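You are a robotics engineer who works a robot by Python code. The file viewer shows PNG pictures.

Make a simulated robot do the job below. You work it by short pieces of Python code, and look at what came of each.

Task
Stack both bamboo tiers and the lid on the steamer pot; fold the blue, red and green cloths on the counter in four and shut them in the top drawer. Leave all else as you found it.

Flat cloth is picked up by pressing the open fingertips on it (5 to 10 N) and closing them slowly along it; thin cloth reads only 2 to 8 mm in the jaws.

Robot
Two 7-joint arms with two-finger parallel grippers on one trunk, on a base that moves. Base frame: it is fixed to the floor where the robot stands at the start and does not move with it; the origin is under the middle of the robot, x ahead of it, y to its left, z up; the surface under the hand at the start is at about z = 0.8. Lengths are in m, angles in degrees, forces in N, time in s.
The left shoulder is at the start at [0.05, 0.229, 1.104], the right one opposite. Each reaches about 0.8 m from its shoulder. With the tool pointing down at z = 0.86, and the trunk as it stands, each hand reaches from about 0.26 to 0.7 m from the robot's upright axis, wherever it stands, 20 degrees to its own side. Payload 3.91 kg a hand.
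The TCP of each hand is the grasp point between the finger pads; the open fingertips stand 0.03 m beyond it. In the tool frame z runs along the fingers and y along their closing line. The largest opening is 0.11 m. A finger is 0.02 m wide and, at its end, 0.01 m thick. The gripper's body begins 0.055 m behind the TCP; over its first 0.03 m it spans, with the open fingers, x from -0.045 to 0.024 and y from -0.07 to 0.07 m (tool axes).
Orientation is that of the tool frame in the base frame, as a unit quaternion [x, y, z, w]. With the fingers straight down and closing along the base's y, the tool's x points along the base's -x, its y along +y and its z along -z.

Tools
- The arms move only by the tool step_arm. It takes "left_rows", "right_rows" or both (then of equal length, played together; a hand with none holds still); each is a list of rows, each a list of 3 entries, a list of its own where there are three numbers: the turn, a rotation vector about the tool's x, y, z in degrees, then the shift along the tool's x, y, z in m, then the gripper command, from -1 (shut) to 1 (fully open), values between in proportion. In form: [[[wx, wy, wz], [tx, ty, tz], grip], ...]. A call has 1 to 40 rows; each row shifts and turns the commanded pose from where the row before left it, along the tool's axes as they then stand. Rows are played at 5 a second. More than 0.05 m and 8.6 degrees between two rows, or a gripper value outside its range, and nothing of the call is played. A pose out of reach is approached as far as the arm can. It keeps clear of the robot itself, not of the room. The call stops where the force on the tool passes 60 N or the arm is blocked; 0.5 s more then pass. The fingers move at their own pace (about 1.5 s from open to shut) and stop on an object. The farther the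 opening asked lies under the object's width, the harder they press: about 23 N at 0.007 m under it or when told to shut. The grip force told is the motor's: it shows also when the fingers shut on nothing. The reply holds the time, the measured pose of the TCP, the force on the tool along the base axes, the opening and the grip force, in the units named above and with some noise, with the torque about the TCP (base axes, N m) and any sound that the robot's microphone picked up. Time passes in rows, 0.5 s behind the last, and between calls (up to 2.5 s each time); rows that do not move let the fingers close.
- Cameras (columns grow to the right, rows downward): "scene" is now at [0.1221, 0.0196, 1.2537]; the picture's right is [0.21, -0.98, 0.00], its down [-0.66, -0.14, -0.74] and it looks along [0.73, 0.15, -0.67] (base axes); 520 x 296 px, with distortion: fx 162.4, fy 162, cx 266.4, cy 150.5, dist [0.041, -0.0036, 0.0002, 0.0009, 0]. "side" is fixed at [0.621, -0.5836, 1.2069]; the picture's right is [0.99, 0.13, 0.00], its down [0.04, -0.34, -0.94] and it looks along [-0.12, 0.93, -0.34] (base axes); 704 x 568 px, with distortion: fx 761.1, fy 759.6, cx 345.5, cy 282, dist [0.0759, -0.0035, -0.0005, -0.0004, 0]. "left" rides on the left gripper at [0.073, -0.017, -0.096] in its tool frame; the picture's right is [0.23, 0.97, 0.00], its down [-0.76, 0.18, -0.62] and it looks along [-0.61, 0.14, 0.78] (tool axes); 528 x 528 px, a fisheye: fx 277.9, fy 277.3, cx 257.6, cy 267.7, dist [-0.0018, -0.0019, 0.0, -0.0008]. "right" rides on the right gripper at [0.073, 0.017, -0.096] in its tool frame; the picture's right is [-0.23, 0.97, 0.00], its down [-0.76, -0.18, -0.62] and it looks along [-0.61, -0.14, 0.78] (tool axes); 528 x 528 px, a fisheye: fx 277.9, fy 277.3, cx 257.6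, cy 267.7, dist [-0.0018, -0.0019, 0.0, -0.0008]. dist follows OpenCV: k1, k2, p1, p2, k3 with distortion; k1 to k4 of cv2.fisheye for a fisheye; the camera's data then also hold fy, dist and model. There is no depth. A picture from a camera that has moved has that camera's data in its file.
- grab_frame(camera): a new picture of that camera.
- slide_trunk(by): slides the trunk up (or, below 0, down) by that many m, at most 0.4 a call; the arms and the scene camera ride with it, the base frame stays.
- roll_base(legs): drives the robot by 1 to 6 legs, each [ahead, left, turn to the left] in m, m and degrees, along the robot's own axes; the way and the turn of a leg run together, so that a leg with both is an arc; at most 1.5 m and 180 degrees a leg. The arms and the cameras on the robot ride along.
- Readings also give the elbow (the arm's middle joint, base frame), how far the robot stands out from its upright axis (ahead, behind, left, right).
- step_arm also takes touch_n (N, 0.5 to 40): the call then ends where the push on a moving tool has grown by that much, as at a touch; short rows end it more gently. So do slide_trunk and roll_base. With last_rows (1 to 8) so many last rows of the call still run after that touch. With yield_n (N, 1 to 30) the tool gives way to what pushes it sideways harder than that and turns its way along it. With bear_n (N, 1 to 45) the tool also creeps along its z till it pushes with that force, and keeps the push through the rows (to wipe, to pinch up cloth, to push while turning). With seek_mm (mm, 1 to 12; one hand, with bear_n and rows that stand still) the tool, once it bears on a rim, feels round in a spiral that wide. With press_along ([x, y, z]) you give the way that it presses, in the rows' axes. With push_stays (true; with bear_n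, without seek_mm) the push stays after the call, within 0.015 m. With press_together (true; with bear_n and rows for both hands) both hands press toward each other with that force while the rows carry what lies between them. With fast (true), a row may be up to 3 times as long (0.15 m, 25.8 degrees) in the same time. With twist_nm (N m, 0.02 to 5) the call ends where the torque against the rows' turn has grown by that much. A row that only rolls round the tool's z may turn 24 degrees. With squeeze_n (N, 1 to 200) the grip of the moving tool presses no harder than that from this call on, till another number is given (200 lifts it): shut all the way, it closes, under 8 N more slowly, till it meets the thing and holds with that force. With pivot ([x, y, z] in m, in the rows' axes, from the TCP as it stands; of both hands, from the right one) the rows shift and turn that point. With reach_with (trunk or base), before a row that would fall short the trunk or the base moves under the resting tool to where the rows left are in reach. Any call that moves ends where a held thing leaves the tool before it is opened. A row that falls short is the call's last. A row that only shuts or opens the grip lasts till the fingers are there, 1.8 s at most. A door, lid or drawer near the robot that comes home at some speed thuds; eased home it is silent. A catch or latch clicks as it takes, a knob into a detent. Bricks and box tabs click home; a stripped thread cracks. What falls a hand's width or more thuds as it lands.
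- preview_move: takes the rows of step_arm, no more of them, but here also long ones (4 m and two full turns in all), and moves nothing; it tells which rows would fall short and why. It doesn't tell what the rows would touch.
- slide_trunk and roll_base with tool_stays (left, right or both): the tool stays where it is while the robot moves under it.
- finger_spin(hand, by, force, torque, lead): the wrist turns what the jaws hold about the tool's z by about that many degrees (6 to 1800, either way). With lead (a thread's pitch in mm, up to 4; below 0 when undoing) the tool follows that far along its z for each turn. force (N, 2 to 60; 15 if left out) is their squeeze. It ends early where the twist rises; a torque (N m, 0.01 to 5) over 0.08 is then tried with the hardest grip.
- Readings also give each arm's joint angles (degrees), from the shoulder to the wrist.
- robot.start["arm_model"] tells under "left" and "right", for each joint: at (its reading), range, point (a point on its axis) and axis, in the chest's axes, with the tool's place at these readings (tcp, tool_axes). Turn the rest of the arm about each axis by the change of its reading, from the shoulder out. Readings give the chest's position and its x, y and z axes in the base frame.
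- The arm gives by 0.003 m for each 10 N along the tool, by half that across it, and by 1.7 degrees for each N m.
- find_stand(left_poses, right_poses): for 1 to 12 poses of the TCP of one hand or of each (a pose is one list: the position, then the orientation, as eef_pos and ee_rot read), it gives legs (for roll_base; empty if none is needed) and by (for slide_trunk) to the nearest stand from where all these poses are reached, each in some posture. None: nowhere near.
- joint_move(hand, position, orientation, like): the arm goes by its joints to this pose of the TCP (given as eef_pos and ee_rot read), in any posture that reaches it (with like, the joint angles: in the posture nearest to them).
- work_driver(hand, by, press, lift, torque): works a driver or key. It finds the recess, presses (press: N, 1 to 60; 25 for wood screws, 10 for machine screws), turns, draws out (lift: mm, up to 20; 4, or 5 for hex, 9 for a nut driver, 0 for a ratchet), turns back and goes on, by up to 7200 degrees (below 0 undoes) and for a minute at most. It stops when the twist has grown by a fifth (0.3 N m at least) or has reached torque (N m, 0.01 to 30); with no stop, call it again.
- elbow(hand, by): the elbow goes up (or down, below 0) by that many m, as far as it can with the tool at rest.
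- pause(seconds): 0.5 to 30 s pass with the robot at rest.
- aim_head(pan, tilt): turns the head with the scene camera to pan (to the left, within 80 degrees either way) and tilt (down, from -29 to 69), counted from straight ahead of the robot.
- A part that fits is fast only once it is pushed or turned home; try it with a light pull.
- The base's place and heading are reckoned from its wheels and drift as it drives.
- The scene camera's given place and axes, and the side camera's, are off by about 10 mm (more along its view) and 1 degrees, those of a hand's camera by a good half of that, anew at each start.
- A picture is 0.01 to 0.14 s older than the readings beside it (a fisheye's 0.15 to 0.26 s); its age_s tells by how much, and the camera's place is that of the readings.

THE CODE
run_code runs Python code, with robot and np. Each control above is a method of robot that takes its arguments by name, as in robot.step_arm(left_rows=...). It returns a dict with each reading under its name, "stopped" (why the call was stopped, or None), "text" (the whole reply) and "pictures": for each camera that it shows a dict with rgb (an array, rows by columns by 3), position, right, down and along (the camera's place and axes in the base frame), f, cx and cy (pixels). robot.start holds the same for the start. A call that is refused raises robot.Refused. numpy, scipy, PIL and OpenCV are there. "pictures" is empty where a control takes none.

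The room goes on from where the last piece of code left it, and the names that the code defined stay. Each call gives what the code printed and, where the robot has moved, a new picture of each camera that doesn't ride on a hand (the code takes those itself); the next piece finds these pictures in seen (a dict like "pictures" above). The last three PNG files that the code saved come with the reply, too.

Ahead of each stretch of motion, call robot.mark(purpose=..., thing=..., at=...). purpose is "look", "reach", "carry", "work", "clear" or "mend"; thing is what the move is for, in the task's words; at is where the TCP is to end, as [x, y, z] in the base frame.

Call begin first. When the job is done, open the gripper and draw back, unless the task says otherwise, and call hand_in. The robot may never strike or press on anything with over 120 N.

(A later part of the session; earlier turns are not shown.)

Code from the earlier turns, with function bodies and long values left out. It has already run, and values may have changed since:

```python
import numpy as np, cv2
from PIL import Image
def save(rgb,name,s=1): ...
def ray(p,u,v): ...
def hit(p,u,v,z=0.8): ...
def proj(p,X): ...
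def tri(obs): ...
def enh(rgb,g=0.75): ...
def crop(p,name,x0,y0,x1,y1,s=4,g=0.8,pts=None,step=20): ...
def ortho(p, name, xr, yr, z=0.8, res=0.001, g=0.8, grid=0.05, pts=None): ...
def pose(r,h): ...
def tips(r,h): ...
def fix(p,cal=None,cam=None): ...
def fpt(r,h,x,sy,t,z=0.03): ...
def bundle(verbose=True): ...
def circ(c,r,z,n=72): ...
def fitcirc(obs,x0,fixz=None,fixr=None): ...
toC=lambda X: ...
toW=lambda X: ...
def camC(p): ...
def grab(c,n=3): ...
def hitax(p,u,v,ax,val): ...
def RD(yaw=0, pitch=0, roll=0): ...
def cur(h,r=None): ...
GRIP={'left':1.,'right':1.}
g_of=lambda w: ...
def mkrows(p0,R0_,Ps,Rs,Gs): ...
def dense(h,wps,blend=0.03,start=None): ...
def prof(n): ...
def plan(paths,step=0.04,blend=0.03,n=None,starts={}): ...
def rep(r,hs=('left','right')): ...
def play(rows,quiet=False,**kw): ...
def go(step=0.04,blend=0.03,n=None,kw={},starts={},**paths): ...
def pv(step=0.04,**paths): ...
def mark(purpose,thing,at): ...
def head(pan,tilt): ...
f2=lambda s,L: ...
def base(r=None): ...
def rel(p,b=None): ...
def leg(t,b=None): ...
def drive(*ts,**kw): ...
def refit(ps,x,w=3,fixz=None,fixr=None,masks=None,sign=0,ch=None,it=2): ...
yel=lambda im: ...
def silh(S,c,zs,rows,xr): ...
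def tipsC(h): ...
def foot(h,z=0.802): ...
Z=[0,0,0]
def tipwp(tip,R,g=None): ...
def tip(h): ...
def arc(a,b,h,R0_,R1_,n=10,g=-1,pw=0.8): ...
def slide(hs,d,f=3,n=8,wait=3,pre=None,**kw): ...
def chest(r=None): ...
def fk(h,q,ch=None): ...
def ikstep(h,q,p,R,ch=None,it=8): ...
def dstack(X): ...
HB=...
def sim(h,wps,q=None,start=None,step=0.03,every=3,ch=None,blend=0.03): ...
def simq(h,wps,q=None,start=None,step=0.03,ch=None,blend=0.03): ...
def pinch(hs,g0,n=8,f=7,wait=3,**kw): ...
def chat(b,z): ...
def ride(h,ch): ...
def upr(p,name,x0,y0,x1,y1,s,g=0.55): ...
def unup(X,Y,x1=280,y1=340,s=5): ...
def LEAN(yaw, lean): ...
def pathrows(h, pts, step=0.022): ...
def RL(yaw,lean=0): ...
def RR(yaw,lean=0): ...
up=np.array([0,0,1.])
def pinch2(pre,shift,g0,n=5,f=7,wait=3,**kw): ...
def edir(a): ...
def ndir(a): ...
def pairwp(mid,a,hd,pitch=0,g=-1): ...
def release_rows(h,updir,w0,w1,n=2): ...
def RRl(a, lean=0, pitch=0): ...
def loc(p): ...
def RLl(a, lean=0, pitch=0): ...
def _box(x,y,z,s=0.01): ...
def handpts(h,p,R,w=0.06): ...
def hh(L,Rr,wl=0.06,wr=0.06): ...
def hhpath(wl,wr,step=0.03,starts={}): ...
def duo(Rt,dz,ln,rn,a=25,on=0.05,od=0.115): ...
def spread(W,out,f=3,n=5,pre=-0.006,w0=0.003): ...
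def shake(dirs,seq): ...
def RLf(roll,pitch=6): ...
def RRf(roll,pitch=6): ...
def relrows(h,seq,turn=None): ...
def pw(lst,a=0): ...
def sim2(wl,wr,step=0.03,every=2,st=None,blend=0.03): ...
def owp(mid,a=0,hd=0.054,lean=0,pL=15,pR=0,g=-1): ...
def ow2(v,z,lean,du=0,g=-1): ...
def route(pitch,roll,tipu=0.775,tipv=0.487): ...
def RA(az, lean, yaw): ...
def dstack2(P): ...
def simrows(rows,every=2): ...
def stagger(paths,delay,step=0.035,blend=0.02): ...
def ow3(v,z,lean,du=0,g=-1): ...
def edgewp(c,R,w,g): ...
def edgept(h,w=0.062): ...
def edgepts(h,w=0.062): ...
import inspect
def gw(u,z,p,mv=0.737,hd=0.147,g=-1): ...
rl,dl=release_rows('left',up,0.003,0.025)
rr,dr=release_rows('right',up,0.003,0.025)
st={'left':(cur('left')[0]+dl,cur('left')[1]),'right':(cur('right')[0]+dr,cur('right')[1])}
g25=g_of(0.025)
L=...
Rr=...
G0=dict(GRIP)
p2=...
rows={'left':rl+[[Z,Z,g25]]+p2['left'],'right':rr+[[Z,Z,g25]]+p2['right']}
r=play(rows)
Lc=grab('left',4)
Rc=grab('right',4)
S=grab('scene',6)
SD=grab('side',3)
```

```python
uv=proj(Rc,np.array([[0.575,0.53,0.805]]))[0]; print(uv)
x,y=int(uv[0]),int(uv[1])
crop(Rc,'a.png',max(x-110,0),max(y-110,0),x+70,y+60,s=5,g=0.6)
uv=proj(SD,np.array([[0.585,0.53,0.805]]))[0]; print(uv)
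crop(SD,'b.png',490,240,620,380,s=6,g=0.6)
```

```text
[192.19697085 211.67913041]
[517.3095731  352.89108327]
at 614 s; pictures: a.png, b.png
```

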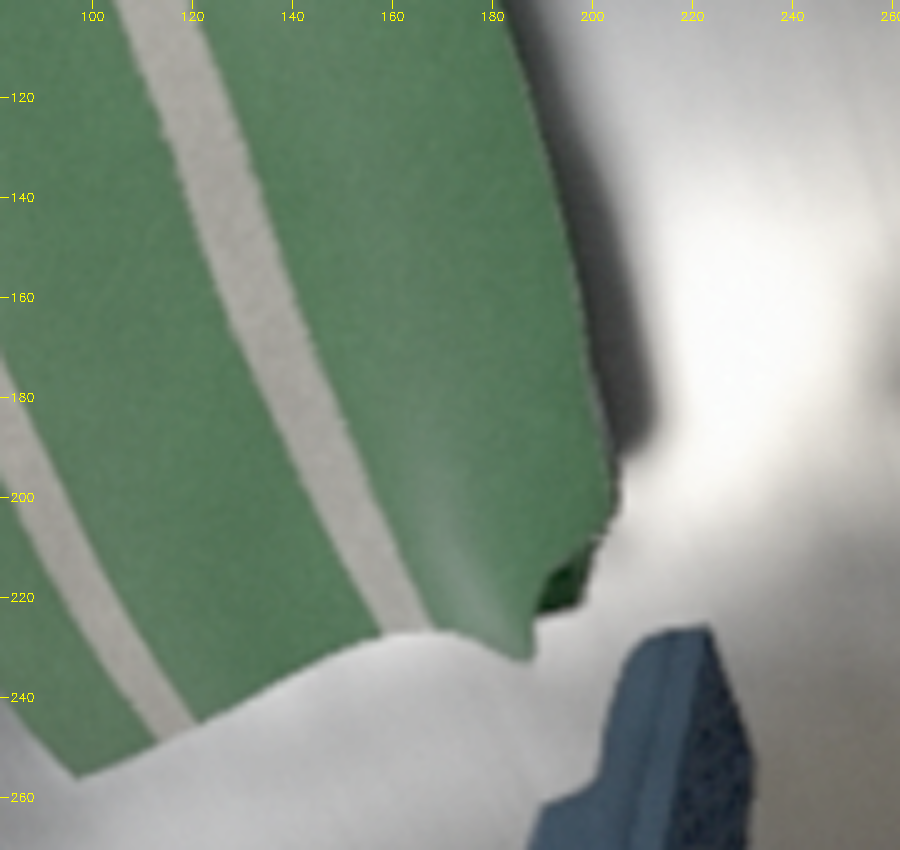

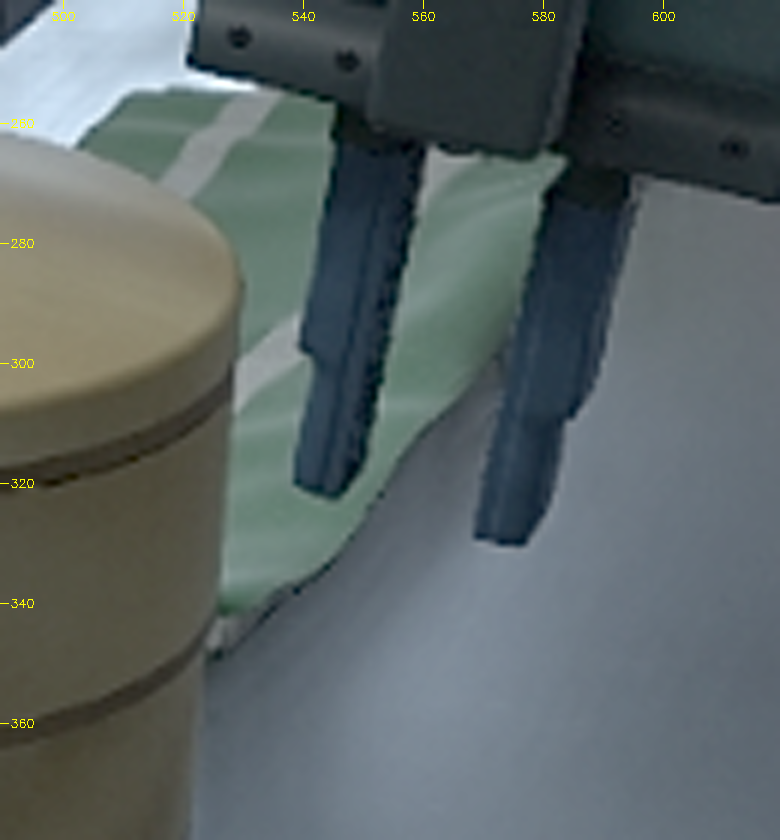

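```python
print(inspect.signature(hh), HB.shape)
def P_(tp,R): return (np.array(tp)-0.03*R[:,2],R)
for ul,pl in [(0.480,19),(0.484,19),(0.487,21),(0.487,23),(0.49,25)]:
    print(ul,pl,[round(hh(P_((ul,0.724,0.808),RLl(0,0,pl)),P_((0.584,0.721,0.805),RRl(0,0,pr))),4) for pr in (0,-2,-4)])
gW=g_of(0.098)
L=[tipwp((0.575,0.895,0.872),RD(55,6),g_of(0.06)),tipwp((0.495,0.845,0.868),RD(8,19),gW),tipwp((0.483,0.765,0.853),RLl(0,0,22),gW),tipwp((0.486,0.725,0.838),RLl(0,0,22),gW)]
Rr=[tipwp((0.612,0.56,0.868),RD(-130,-2),g_of(0.06)),tipwp((0.598,0.62,0.866),RD(-172,0),gW),tipwp((0.587,0.69,0.852),RRl(0,0,0),gW),tipwp((0.584,0.721,0.836),RRl(0,0,0),gW)]
rows=plan({'left':L,'right':Rr},0.04,0.03); simrows(rows,1)
r=robot.preview_move(left_rows=rows['left'],right_rows=rows['right']); print(len(rows['left']),r['text'])
```

```text
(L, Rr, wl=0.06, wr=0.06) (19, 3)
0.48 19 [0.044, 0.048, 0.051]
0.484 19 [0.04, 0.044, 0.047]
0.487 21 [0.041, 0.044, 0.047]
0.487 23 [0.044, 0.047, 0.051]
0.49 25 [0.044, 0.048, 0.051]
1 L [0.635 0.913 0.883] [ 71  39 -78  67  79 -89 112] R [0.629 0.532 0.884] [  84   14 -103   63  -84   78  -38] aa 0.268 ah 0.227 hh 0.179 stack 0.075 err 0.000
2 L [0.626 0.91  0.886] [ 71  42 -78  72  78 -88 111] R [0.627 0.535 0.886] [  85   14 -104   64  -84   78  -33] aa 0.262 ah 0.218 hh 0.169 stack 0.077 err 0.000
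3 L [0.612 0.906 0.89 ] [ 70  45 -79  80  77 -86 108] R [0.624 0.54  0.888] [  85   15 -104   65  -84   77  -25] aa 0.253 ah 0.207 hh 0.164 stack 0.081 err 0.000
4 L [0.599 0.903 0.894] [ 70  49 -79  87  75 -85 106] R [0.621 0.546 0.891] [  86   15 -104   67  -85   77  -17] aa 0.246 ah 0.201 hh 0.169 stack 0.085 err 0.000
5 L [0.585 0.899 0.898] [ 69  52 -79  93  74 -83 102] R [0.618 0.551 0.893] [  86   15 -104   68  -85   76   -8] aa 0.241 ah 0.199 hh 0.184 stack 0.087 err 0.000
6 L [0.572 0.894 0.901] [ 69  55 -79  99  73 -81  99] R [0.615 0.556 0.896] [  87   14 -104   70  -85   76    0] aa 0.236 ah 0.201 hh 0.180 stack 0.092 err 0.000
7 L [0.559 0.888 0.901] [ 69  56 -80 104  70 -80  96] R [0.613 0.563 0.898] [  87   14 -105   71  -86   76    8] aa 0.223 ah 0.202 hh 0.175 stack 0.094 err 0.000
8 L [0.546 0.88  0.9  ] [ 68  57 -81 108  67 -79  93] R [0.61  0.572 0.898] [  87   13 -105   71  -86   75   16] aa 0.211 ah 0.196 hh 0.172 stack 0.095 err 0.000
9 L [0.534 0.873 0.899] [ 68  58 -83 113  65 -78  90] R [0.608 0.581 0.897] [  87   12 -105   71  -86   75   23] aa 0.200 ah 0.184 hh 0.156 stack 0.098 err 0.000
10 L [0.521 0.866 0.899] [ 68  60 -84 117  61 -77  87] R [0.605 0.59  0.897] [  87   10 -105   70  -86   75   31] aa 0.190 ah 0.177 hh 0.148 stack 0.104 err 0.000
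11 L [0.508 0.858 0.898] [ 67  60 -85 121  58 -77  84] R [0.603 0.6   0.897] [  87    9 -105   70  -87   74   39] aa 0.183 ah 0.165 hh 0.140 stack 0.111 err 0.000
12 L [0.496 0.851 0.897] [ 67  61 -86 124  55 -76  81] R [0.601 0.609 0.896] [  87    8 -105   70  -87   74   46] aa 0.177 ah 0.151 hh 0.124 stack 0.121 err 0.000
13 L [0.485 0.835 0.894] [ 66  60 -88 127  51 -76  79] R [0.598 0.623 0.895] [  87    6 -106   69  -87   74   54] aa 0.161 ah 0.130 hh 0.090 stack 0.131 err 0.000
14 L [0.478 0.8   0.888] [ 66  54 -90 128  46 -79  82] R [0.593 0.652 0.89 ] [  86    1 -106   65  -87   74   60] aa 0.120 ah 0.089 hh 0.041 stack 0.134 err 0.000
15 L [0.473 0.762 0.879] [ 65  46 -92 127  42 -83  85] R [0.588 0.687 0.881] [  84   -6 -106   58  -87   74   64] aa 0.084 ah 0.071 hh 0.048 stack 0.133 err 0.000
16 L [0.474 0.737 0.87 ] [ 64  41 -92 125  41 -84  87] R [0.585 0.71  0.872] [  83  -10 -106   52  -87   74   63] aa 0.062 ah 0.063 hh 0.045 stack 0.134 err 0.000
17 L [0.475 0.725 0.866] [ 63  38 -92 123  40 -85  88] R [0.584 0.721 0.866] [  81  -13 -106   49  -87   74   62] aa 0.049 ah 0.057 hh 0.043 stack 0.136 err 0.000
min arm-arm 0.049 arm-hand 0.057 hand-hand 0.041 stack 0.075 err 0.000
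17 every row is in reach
at 614 s; pictures: scene, side
```

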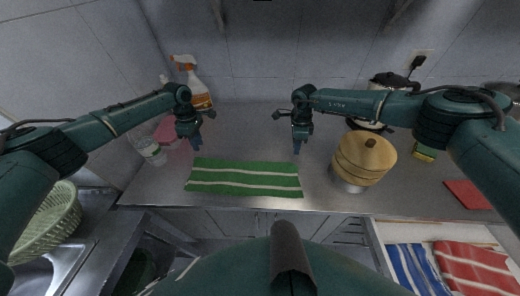

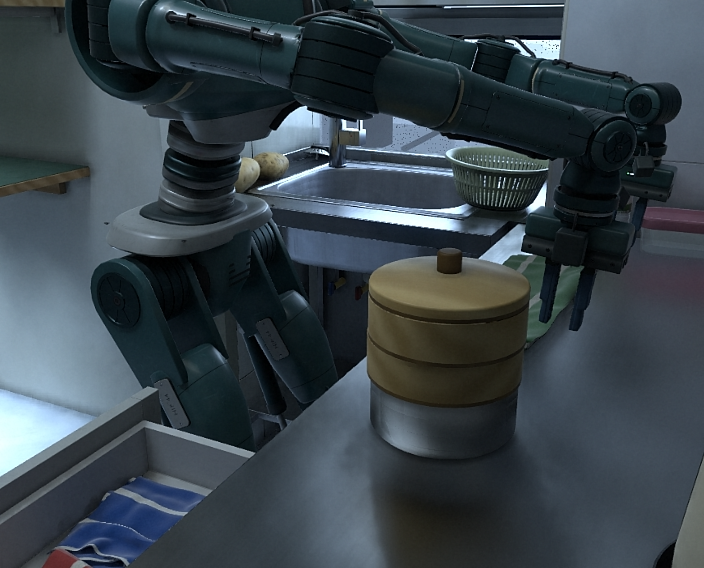

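```python
L=[tipwp((0.575,0.895,0.870),RD(55,6),g_of(0.06)),tipwp((0.493,0.845,0.864),RD(8,18),gW),tipwp((0.482,0.765,0.846),RLl(0,0,20),gW),tipwp((0.485,0.725,0.828),RLl(0,0,20),gW)]
Rr=[tipwp((0.612,0.56,0.866),RD(-130,-2),g_of(0.06)),tipwp((0.598,0.62,0.862),RD(-172,0),gW),tipwp((0.587,0.69,0.844),RRl(0,0,0),gW),tipwp((0.583,0.721,0.825),RRl(0,0,0),gW)]
rows=plan({'left':L,'right':Rr},0.04,0.03); simrows(rows,0)
r=robot.preview_move(left_rows=rows['left'],right_rows=rows['right']); print(len(rows['left']),r['text'])
if 'every row' in r['text']:
    mark('reach','green cloth',Rr[-1][0])
    r=play(rows)
    Lc=grab('left',4); Rc=grab('right',4); S=grab('scene',6)
    a=ortho(Lc,'a.png',(0.42,0.64),(0.50,0.96),z=0.803,res=0.0004,grid=0.02)
    b=ortho(Rc,'b.png',(0.42,0.64),(0.50,0.96),z=0.803,res=0.0004,grid=0.02)
    Image.fromarray(np.hstack([enh(Lc['rgb'],0.8),enh(Rc['rgb'],0.8)])).resize((1584,792),Image.BICUBIC).save('c.png')
```

```text
min arm-arm 0.043 arm-hand 0.050 hand-hand 0.039 stack 0.075 err 0.000
17 every row is in reach
left p [0.4736 0.7257 0.8574] yaw -0.3 z [ 0.34  -0.008 -0.941] F [-0.3 -0.   0.1] T [ 0.01 -0.02 -0.03] gap 0.0977 gf 0.0 elb [0.37 1.02 1.07] q [63.5, 38.6, -92.8, 121.9, 42.1, -83.1, 86.9]
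right p [0.5833 0.7212 0.8548] yaw -180.0 z [ 0.    -0.002 -1.   ] F [0.2 0.3 0.4] T [-0.03  0.03  0.02] gap 0.098 gf 0.1 elb [0.43 0.48 1.13] q [80.6, -13.5, -107.3, 47.4, -86.6, 72.9, 62.0]
t 617.8 stopped None base [0.089 0.611] 0.4 chest z 1.1865
  >> left joints allow a turn about the tool's z of: [290.0, -150.0] | right joints allow a turn about the tool's z of: [110.0, -230.0] | stops so far: 1
at 618 s; pictures: scene, side, a.png, b.png, c.png
```

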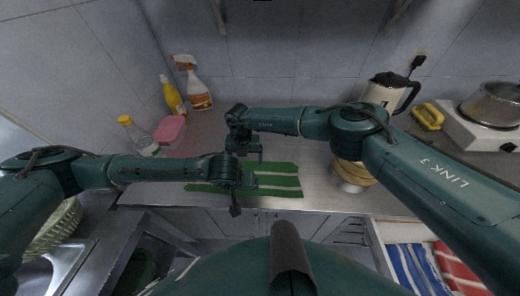

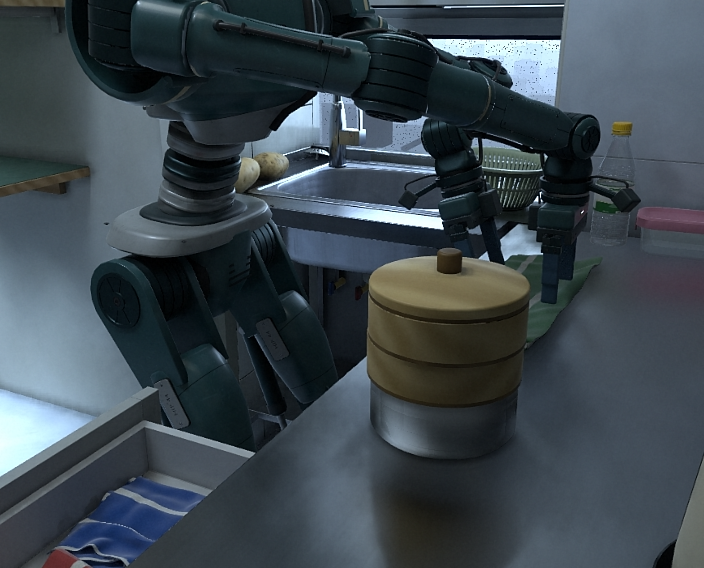

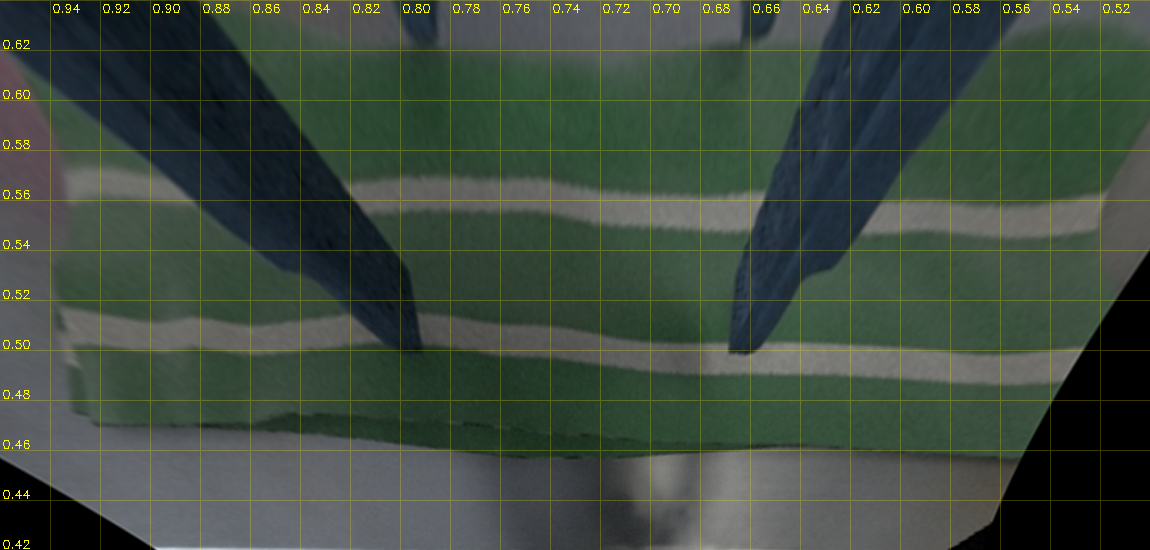

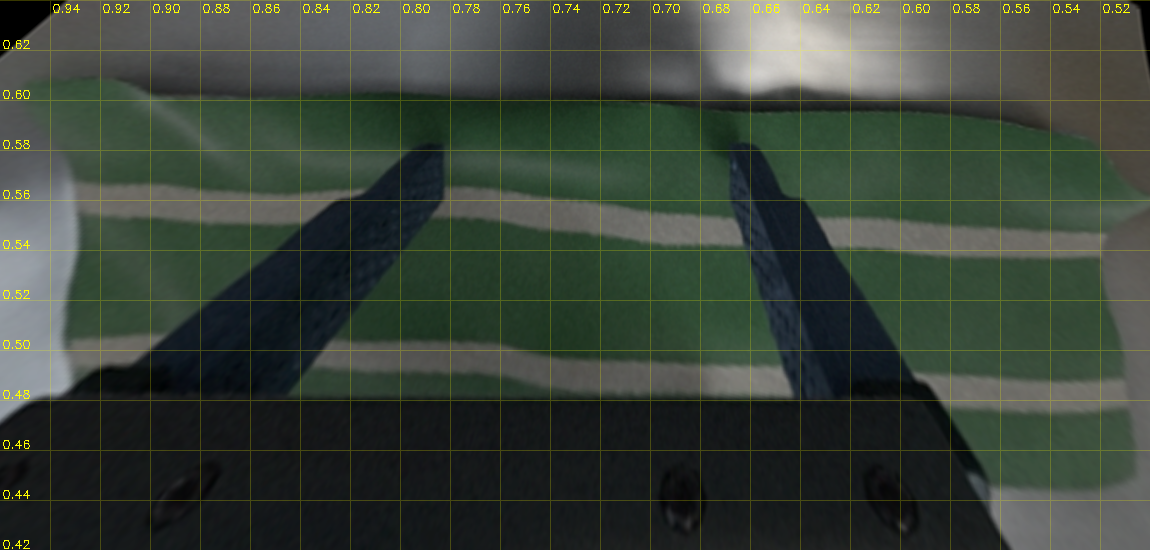

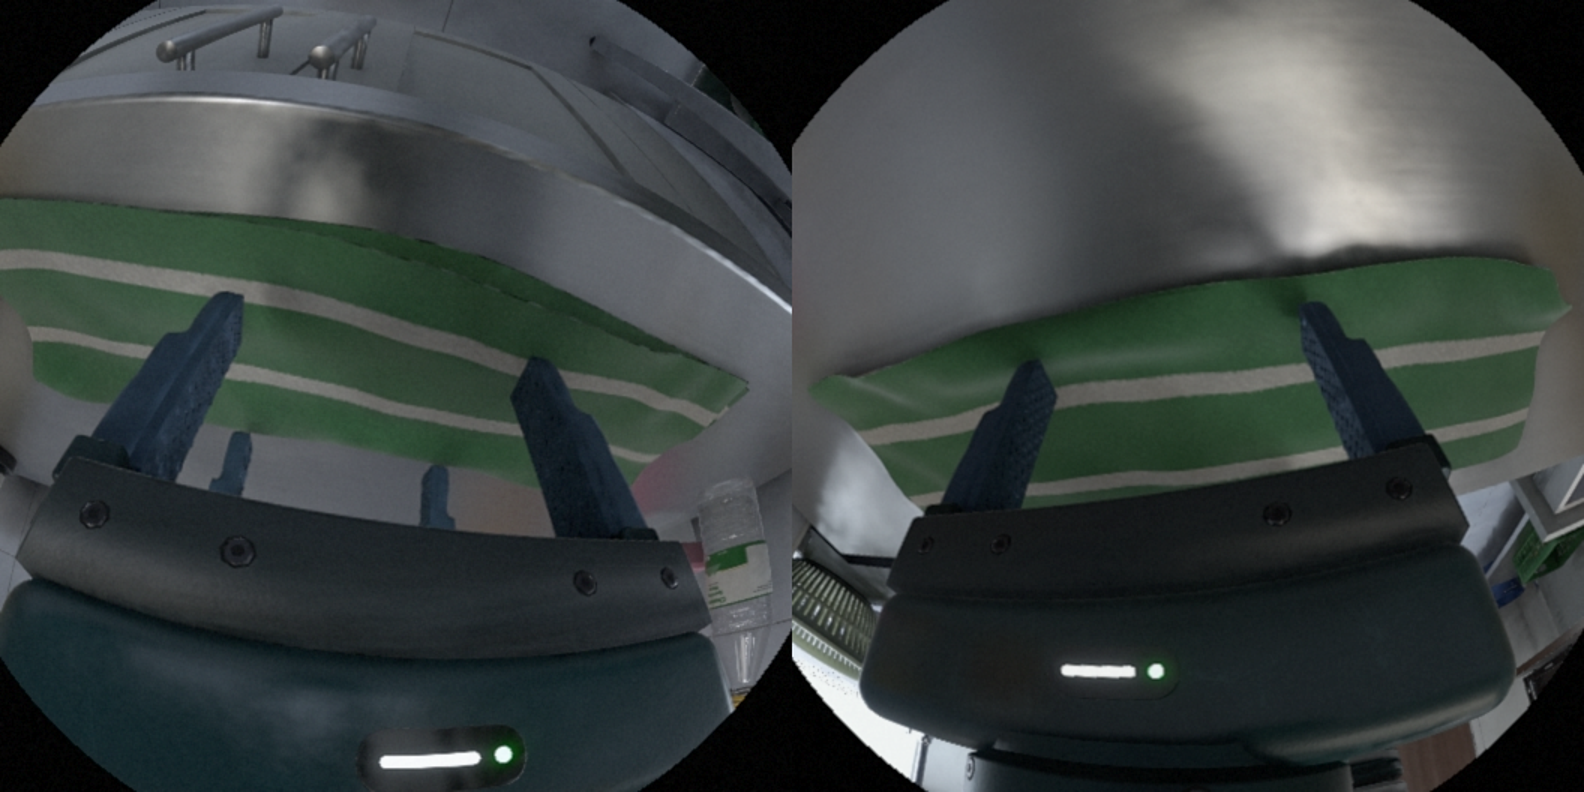

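```python
r=pinch2({'left':[0.002,-0.0005,-0.017],'right':[0.0,0.002,-0.015]},{},0.098,n=7)
Lc=grab('left',4); Rc=grab('right',4); S=grab('scene',4)
Image.fromarray(np.hstack([enh(Lc['rgb'],0.8),enh(Rc['rgb'],0.8)])).resize((1584,792),Image.BICUBIC).save('a.png')
crop(Lc,'b.png',170,120,360,340,s=4,g=0.6)
print(tip('left'),tip('right'))
```

```text
left p [0.4788 0.725  0.8365] yaw -0.2 z [ 0.348 -0.01  -0.937] F [1.1 0.2 6.2] T [-0.   -0.05 -0.03] gap 0.0063 gf 5.9 elb [0.36 1.02 1.06] q [60.8, 38.0, -93.2, 118.8, 39.1, -80.6, 86.1]
right p [0.5828 0.7235 0.8332] yaw -180.0 z [ 0.004  0.001 -1.   ] F [-0.4  0.6  8.5] T [-0.03  0.09  0.01] gap 0.0059 gf 5.9 elb [0.43 0.49 1.12] q [77.8, -15.2, -108.2, 43.6, -87.5, 71.2, 60.5]
t 627.6 stopped None base [0.089 0.611] 0.4 chest z 1.1864
  >> left joints allow a turn about the tool's z of: [290.0, -150.0] | right joints allow a turn about the tool's z of: [110.0, -230.0] | stops so far: 1
[0.48926241 0.72468203 0.80837561] [0.58287234 0.72353013 0.80320024]
at 628 s; pictures: scene, side, a.png, b.png
```

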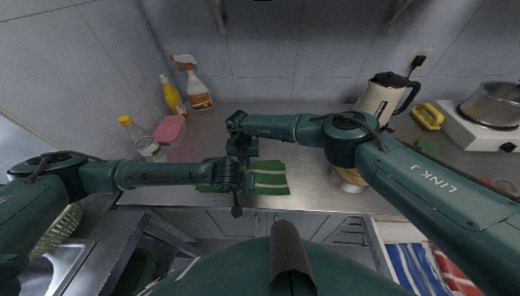

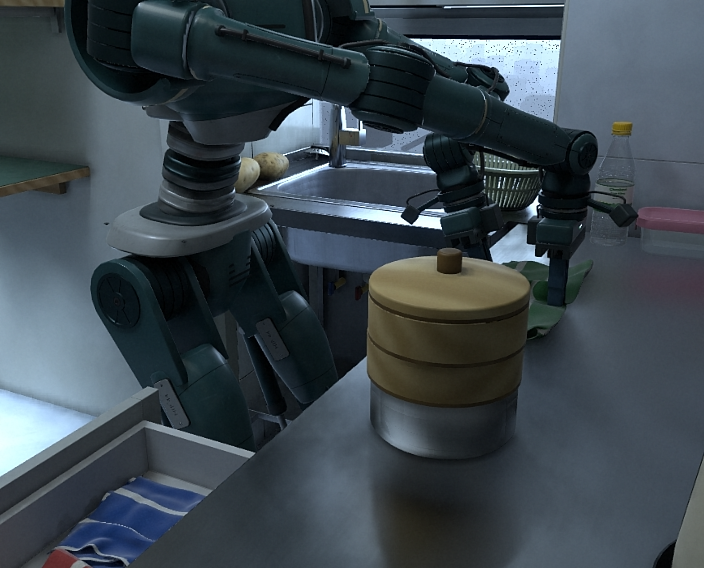

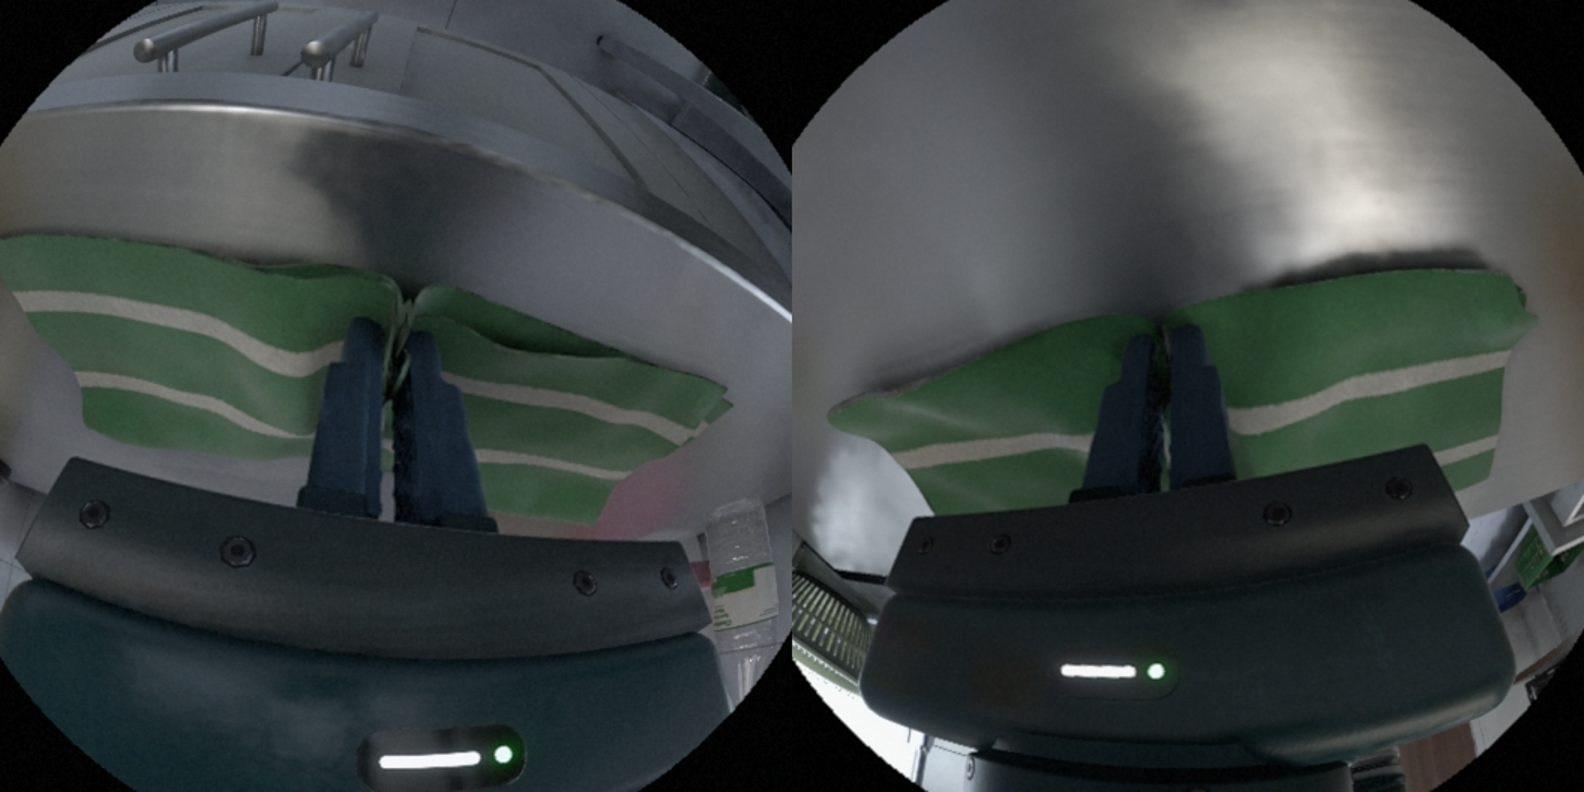

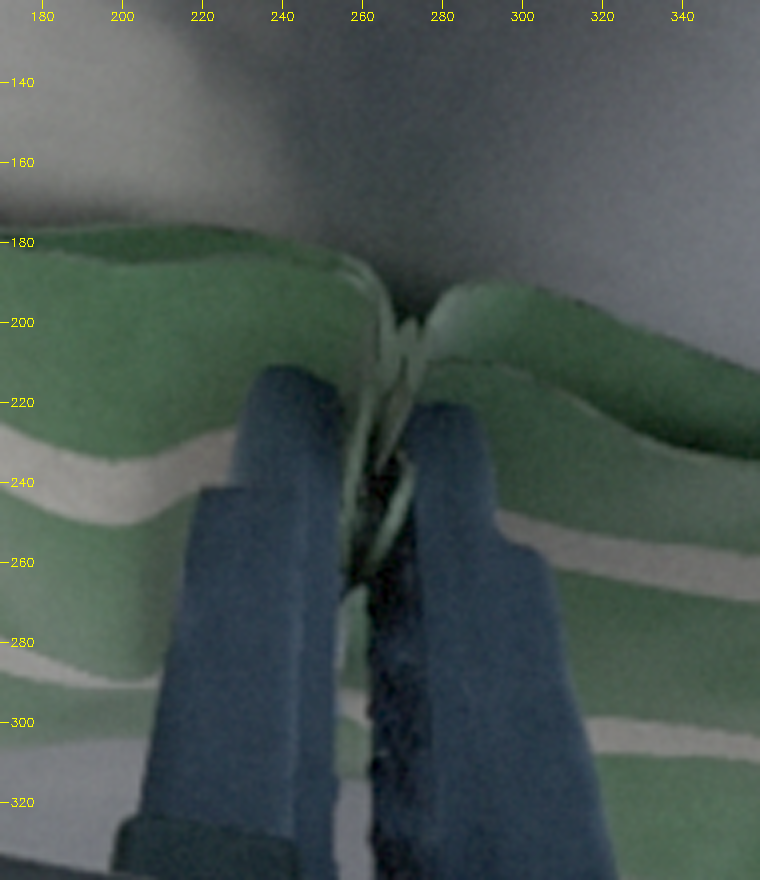

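```python
def ow4(v,z,lean,du=0,g=-1):
    return tipwp((0.4885+du,v+0.001,z+0.005),RLl(0,lean,20),g), tipwp((0.5835+du,v,z),RRl(0,lean,0),g)
def two(lst): return [a for a,b in lst],[b for a,b in lst]
L,Rr=two([ow4(0.7235,0.835,0,-0.002),ow4(0.720,0.875,0,-0.004)])
rows=plan({'left':L,'right':Rr},0.018,0.02)
rows={h:[[Z,Z,-1]]+v for h,v in rows.items()}
simrows(rows,0)
mark('work','green cloth',Rr[-1][0])
r=play(rows)
Lc=grab('left',4); Rc=grab('right',4); SD=grab('side',4)
Image.fromarray(np.hstack([enh(Lc['rgb'],0.8),enh(Rc['rgb'],0.8)])).resize((1584,792),Image.BICUBIC).save('a.png')
crop(Lc,'b.png',150,80,400,340,s=3,g=0.6)
```

```text
min arm-arm 0.037 arm-hand 0.044 hand-hand 0.036 stack 0.129 err 0.000
left p [0.475  0.7213 0.9049] yaw -0.2 z [ 0.334  0.003 -0.943] F [ 0.7 -0.3 -0.2] T [0.03 0.01 0.  ] gap 0.0052 gf 22.2 elb [0.37 1.02 1.08] q [66.6, 37.9, -87.1, 125.1, 48.8, -90.1, 86.0]
right p [0.5802 0.7192 0.9013] yaw -180.0 z [-0.008 -0.001 -1.   ] F [-0.3  0.5  0. ] T [-0.07  0.06  0.03] gap 0.0056 gf 4.7 elb [0.44 0.46 1.16] q [85.9, -10.8, -104.5, 53.9, -84.8, 76.7, 64.7]
t 629.7 stopped None base [0.089 0.611] 0.4 chest z 1.1864
  >> left joints allow a turn about the tool's z of: [290.0, -120.0] | right joints allow a turn about the tool's z of: [110.0, -230.0] | stops so far: 1
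at 630 s; pictures: scene, side, a.png, b.png
```

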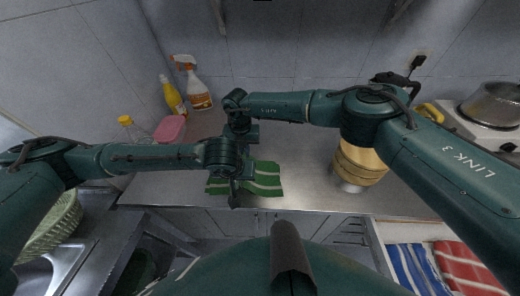

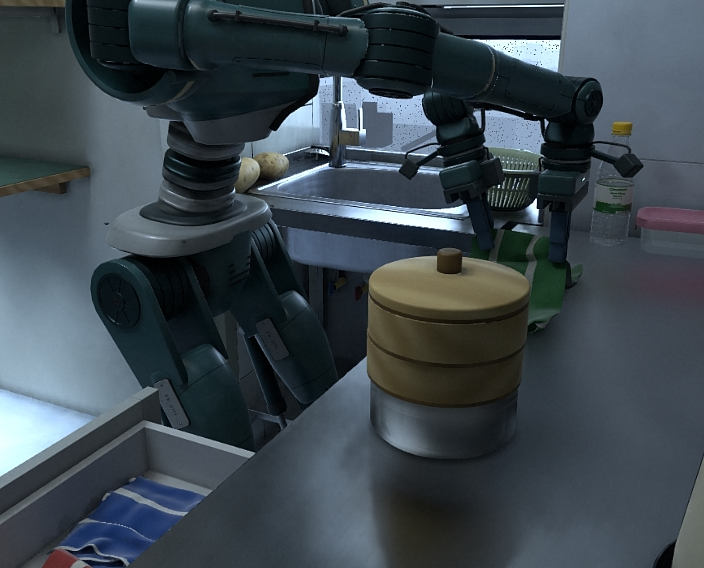

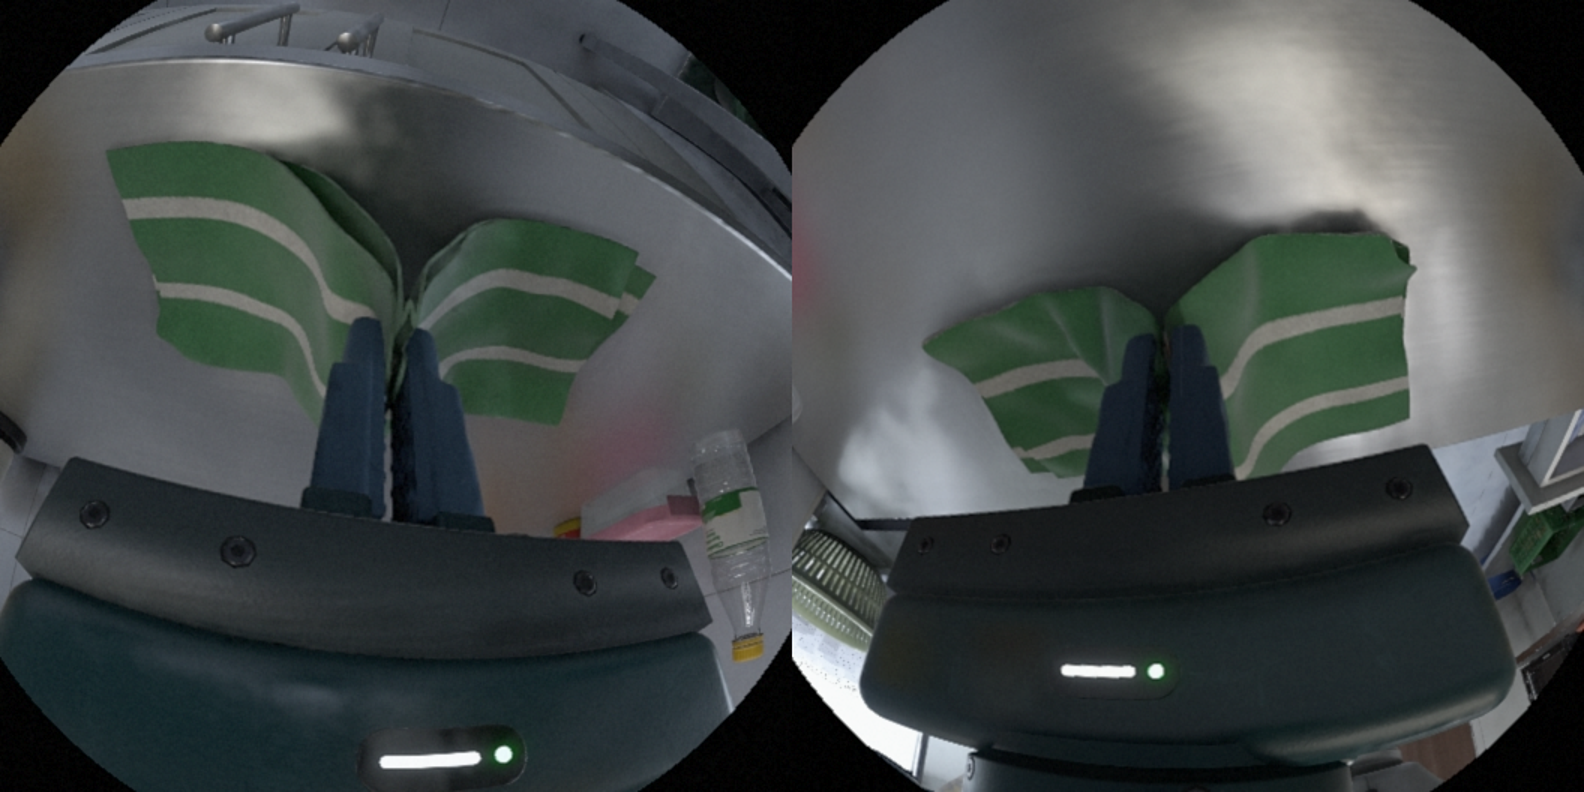

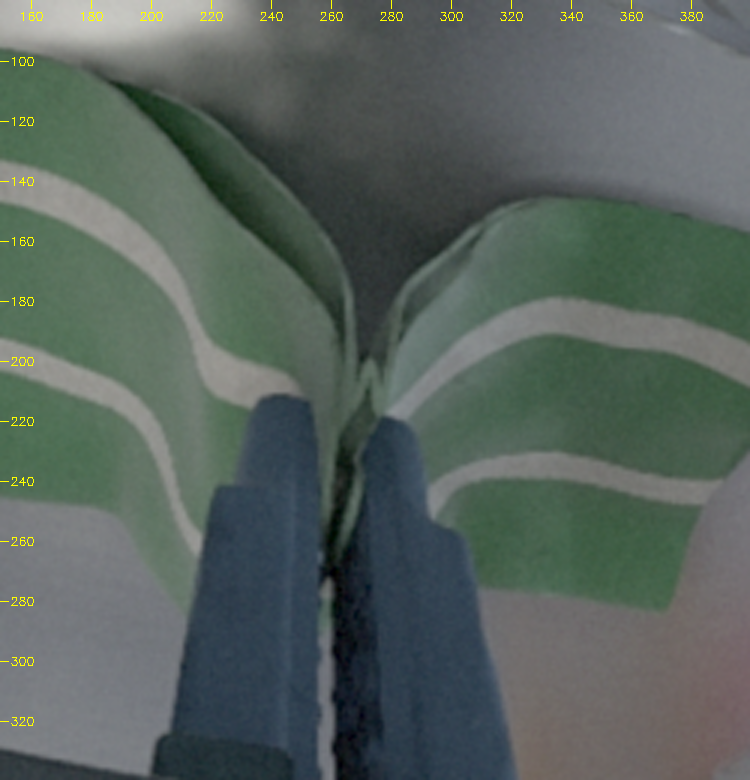

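```python
L,Rr=two([ow4(0.718,0.945,0,-0.007),ow4(0.685,0.995,0,-0.01),ow4(0.59,1.002,0,-0.01),ow4(0.505,0.992,0,-0.01)])
rows=plan({'left':L,'right':Rr},0.026,0.03)
simrows(rows,3)
r=robot.preview_move(left_rows=rows['left'],right_rows=rows['right']); print(len(rows['left']),r['text'])
if 'every row' in r['text']:
    mark('work','green cloth',Rr[-1][0])
    r=play(rows)
    Lc=grab('left',4); Rc=grab('right',4); SD=grab('side',4); S=grab('scene',4)
    Image.fromarray(np.hstack([enh(Lc['rgb'],0.8),enh(Rc['rgb'],0.8)])).resize((1584,792),Image.BICUBIC).save('a.png')
    crop(SD,'b.png',380,100,620,380,s=3,g=0.6)
    crop(S,'c.png',240,110,380,230,s=6,g=0.6)
```

```text
1 L [0.475 0.721 0.913] [ 67  38 -86 126  50 -91  86] R [0.58  0.719 0.909] [  87  -10 -104   55  -84   77   65] aa 0.040 ah 0.047 hh 0.037 stack 0.153 err 0.000
4 L [0.471 0.715 0.976] [ 74  36 -80 129  59 -98  88] R [0.577 0.714 0.973] [  93   -8 -101   60  -82   82   67] aa 0.041 ah 0.043 hh 0.037 stack 0.182 err 0.000
7 L [0.468 0.673 1.027] [  80   27  -76  125   67 -105   92] R [0.574 0.672 1.024] [ 99   1 -98  71 -79  86  69] aa 0.042 ah 0.039 hh 0.037 stack 0.198 err 0.000
10 L [0.468 0.602 1.034] [  82   12  -78  115   67 -106   96] R [0.573 0.601 1.031] [100  14 -98  82 -79  86  67] aa 0.040 ah 0.038 hh 0.037 stack 0.174 err 0.000
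13 L [0.468 0.53  1.028] [  82   -1  -80  103   64 -105   97] R [0.573 0.529 1.025] [101  26 -99  90 -81  85  64] aa 0.036 ah 0.034 hh 0.037 stack 0.125 err 0.000
15 L [0.468 0.506 1.025] [  82   -5  -81   98   64 -104   97] R [0.573 0.505 1.022] [ 101   30 -100   92  -81   85   62] aa 0.033 ah 0.033 hh 0.037 stack 0.101 err 0.000
min arm-arm 0.033 arm-hand 0.033 hand-hand 0.037 stack 0.101 err 0.000
15 every row is in reach
left p [0.4683 0.5061 1.0247] yaw 0.3 z [ 0.343 -0.002 -0.94 ] F [-0.3 -0.1 -0.2] T [ 0.02 -0.02 -0.01] gap 0.0052 gf 23.2 elb [0.45 0.8  1.18] q [87.5, -4.1, -85.1, 98.2, 68.5, -99.1, 99.8]
right p [0.5718 0.505  1.0206] yaw 179.8 z [ 0.004  0.003 -1.   ] F [0.4 0.5 0.2] T [-0.07  0.07  0.02] gap 0.0056 gf 4.8 elb [0.41 0.25 1.23] q [100.0, 29.9, -99.3, 93.0, -81.7, 85.1, 62.4]
t 633.1 stopped None base [0.089 0.611] 0.4 chest z 1.187
  >> left joints allow a turn about the tool's z of: [270.0, -80.0] | right joints allow a turn about the tool's z of: [110.0, -230.0] | stops so far: 1
at 633 s; pictures: scene, side, a.png, b.png, c.png
```

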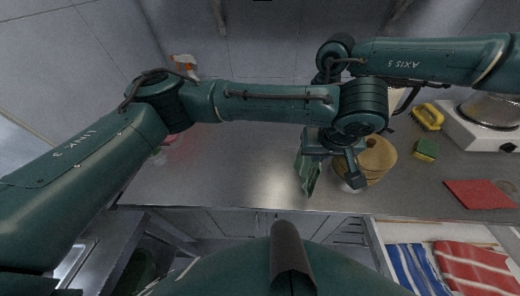

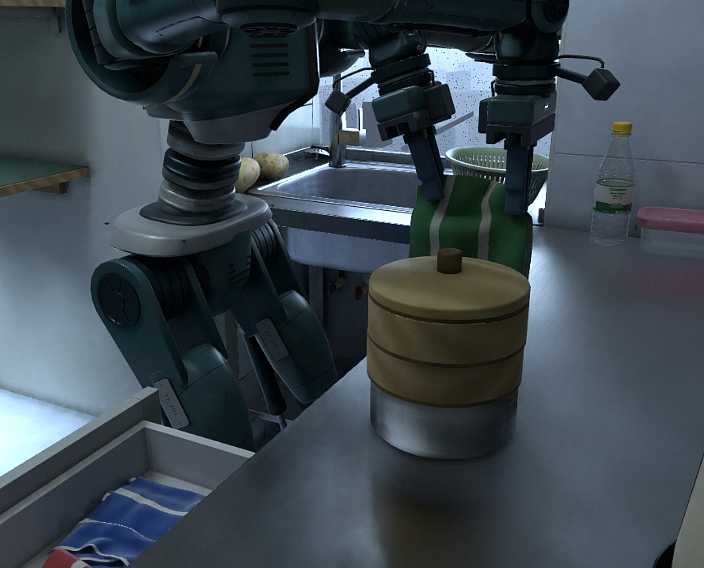

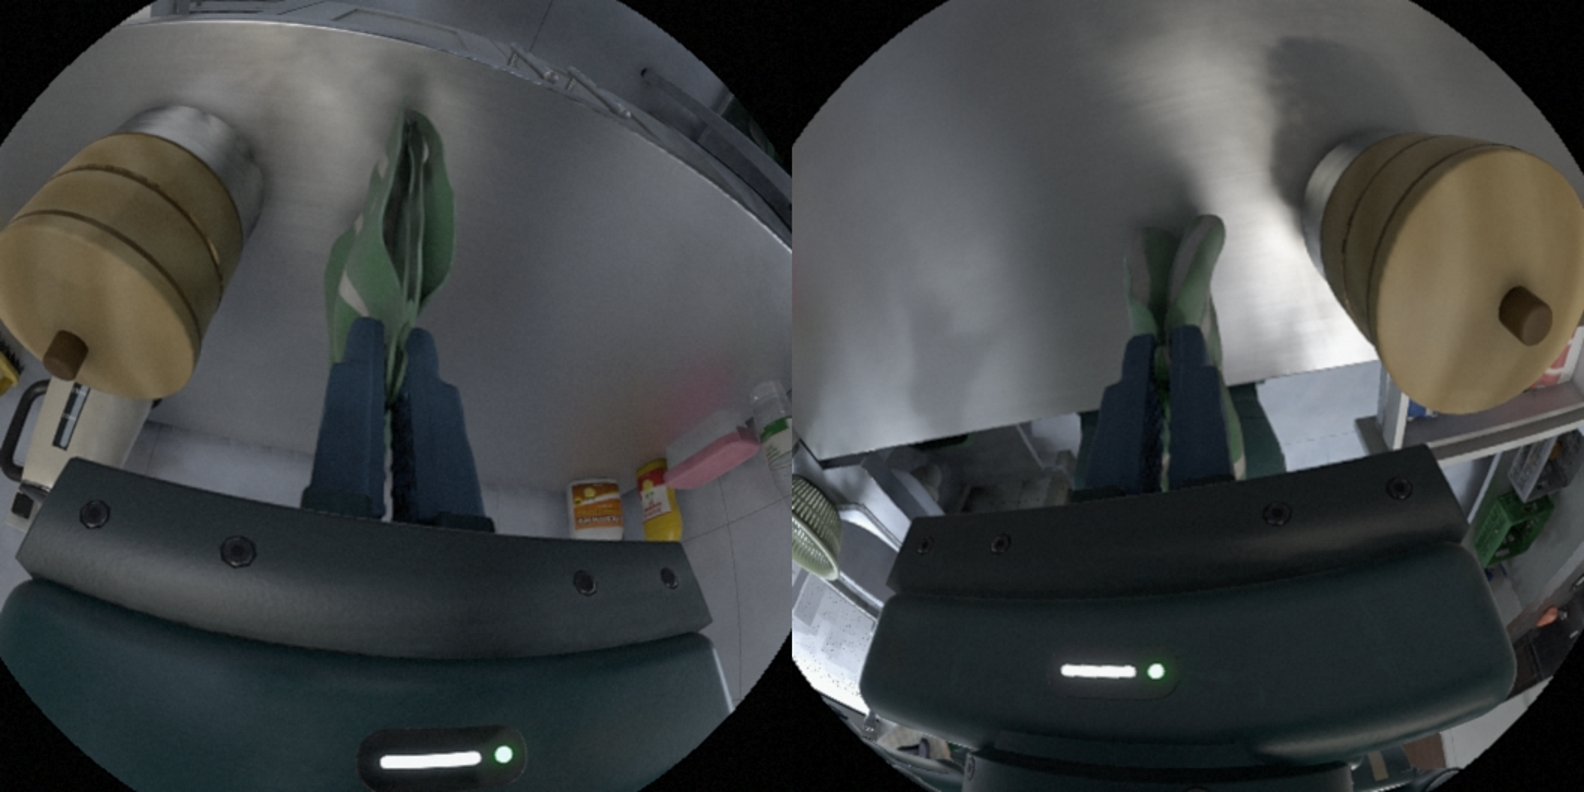

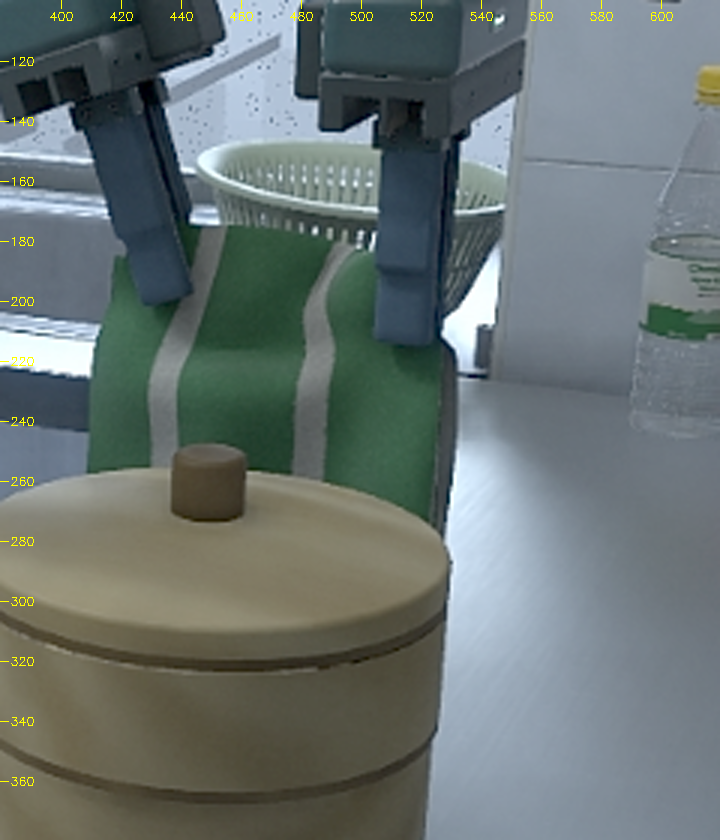

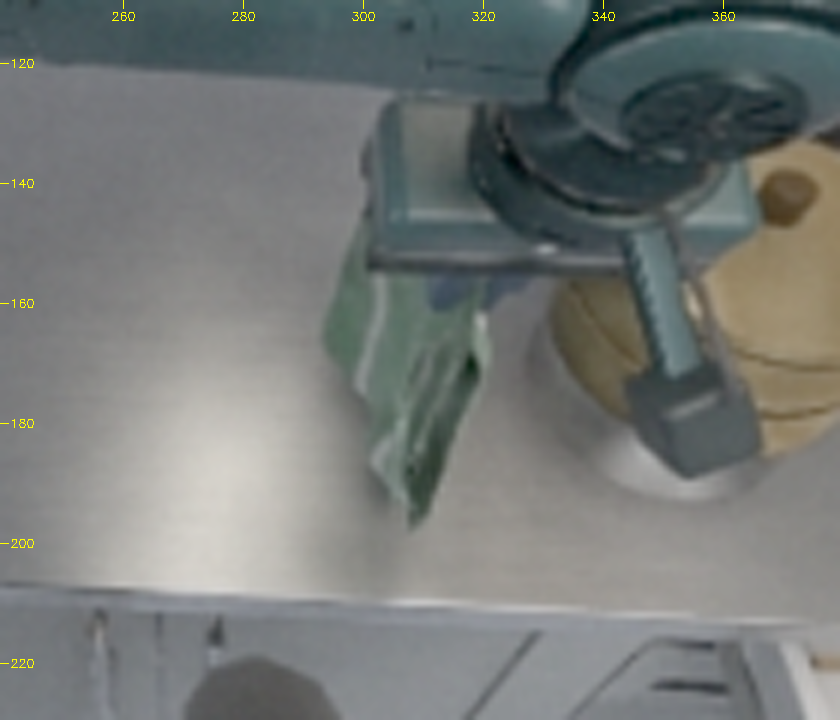

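```python
print(tri([(S,308,197.5),(Lc,273,74)]))
L,Rr=two([ow4(0.520,0.968,-2,-0.008),ow4(0.562,0.930,-6,-0.006),ow4(0.615,0.878,-12,-0.006),ow4(0.667,0.820,-21,-0.006)])
rows=plan({'left':L,'right':Rr},0.024,0.02)
simrows(rows,2)
r=robot.preview_move(left_rows=rows['left'],right_rows=rows['right']); print(len(rows['left']),r['text'])
```

```text
(array([0.45278645, 0.49946163, 0.8197487 ]), [array([-0.7, -1.4]), array([-1. , -4.7])])
1 L [0.469 0.51  1.019] [ 87  -3 -86  99  68 -98 100] R [0.573 0.509 1.015] [ 100   29 -100   92  -82   85   63] aa 0.033 ah 0.033 hh 0.035 stack 0.103 err 0.000
3 L [0.471 0.534 0.991] [ 84   3 -88 105  64 -94 100] R [0.576 0.534 0.987] [  97   23 -102   89  -84   84   65] aa 0.037 ah 0.038 hh 0.036 stack 0.102 err 0.000
5 L [0.472 0.568 0.961] [ 80  12 -90 112  60 -89  99] R [0.577 0.567 0.958] [  95   15 -104   83  -86   84   67] aa 0.040 ah 0.042 hh 0.034 stack 0.111 err 0.000
7 L [0.472 0.601 0.931] [ 77  20 -93 117  54 -82  97] R [0.578 0.6   0.927] [  92    7 -106   75  -88   84   68] aa 0.041 ah 0.044 hh 0.033 stack 0.135 err 0.000
9 L [0.473 0.633 0.9  ] [ 73  29 -95 120  49 -74  94] R [0.578 0.632 0.896] [  88   -3 -109   65  -89   85   68] aa 0.040 ah 0.043 hh 0.031 stack 0.146 err 0.000
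11 L [0.473 0.663 0.867] [ 68  38 -98 121  44 -63  90] R [0.578 0.662 0.864] [  83  -14 -112   49  -90   87   65] aa 0.034 ah 0.037 hh 0.028 stack 0.143 err 0.000
13 L [0.473 0.679 0.851] [ 66  42 -99 121  42 -56  87] R [0.578 0.678 0.848] [  79  -21 -114   38  -91   88   61] aa 0.029 ah 0.031 hh 0.027 stack 0.151 err 0.000
min arm-arm 0.029 arm-hand 0.031 hand-hand 0.027 stack 0.102 err 0.000
13 every row is in reach
at 633 s; pictures: scene, side
```

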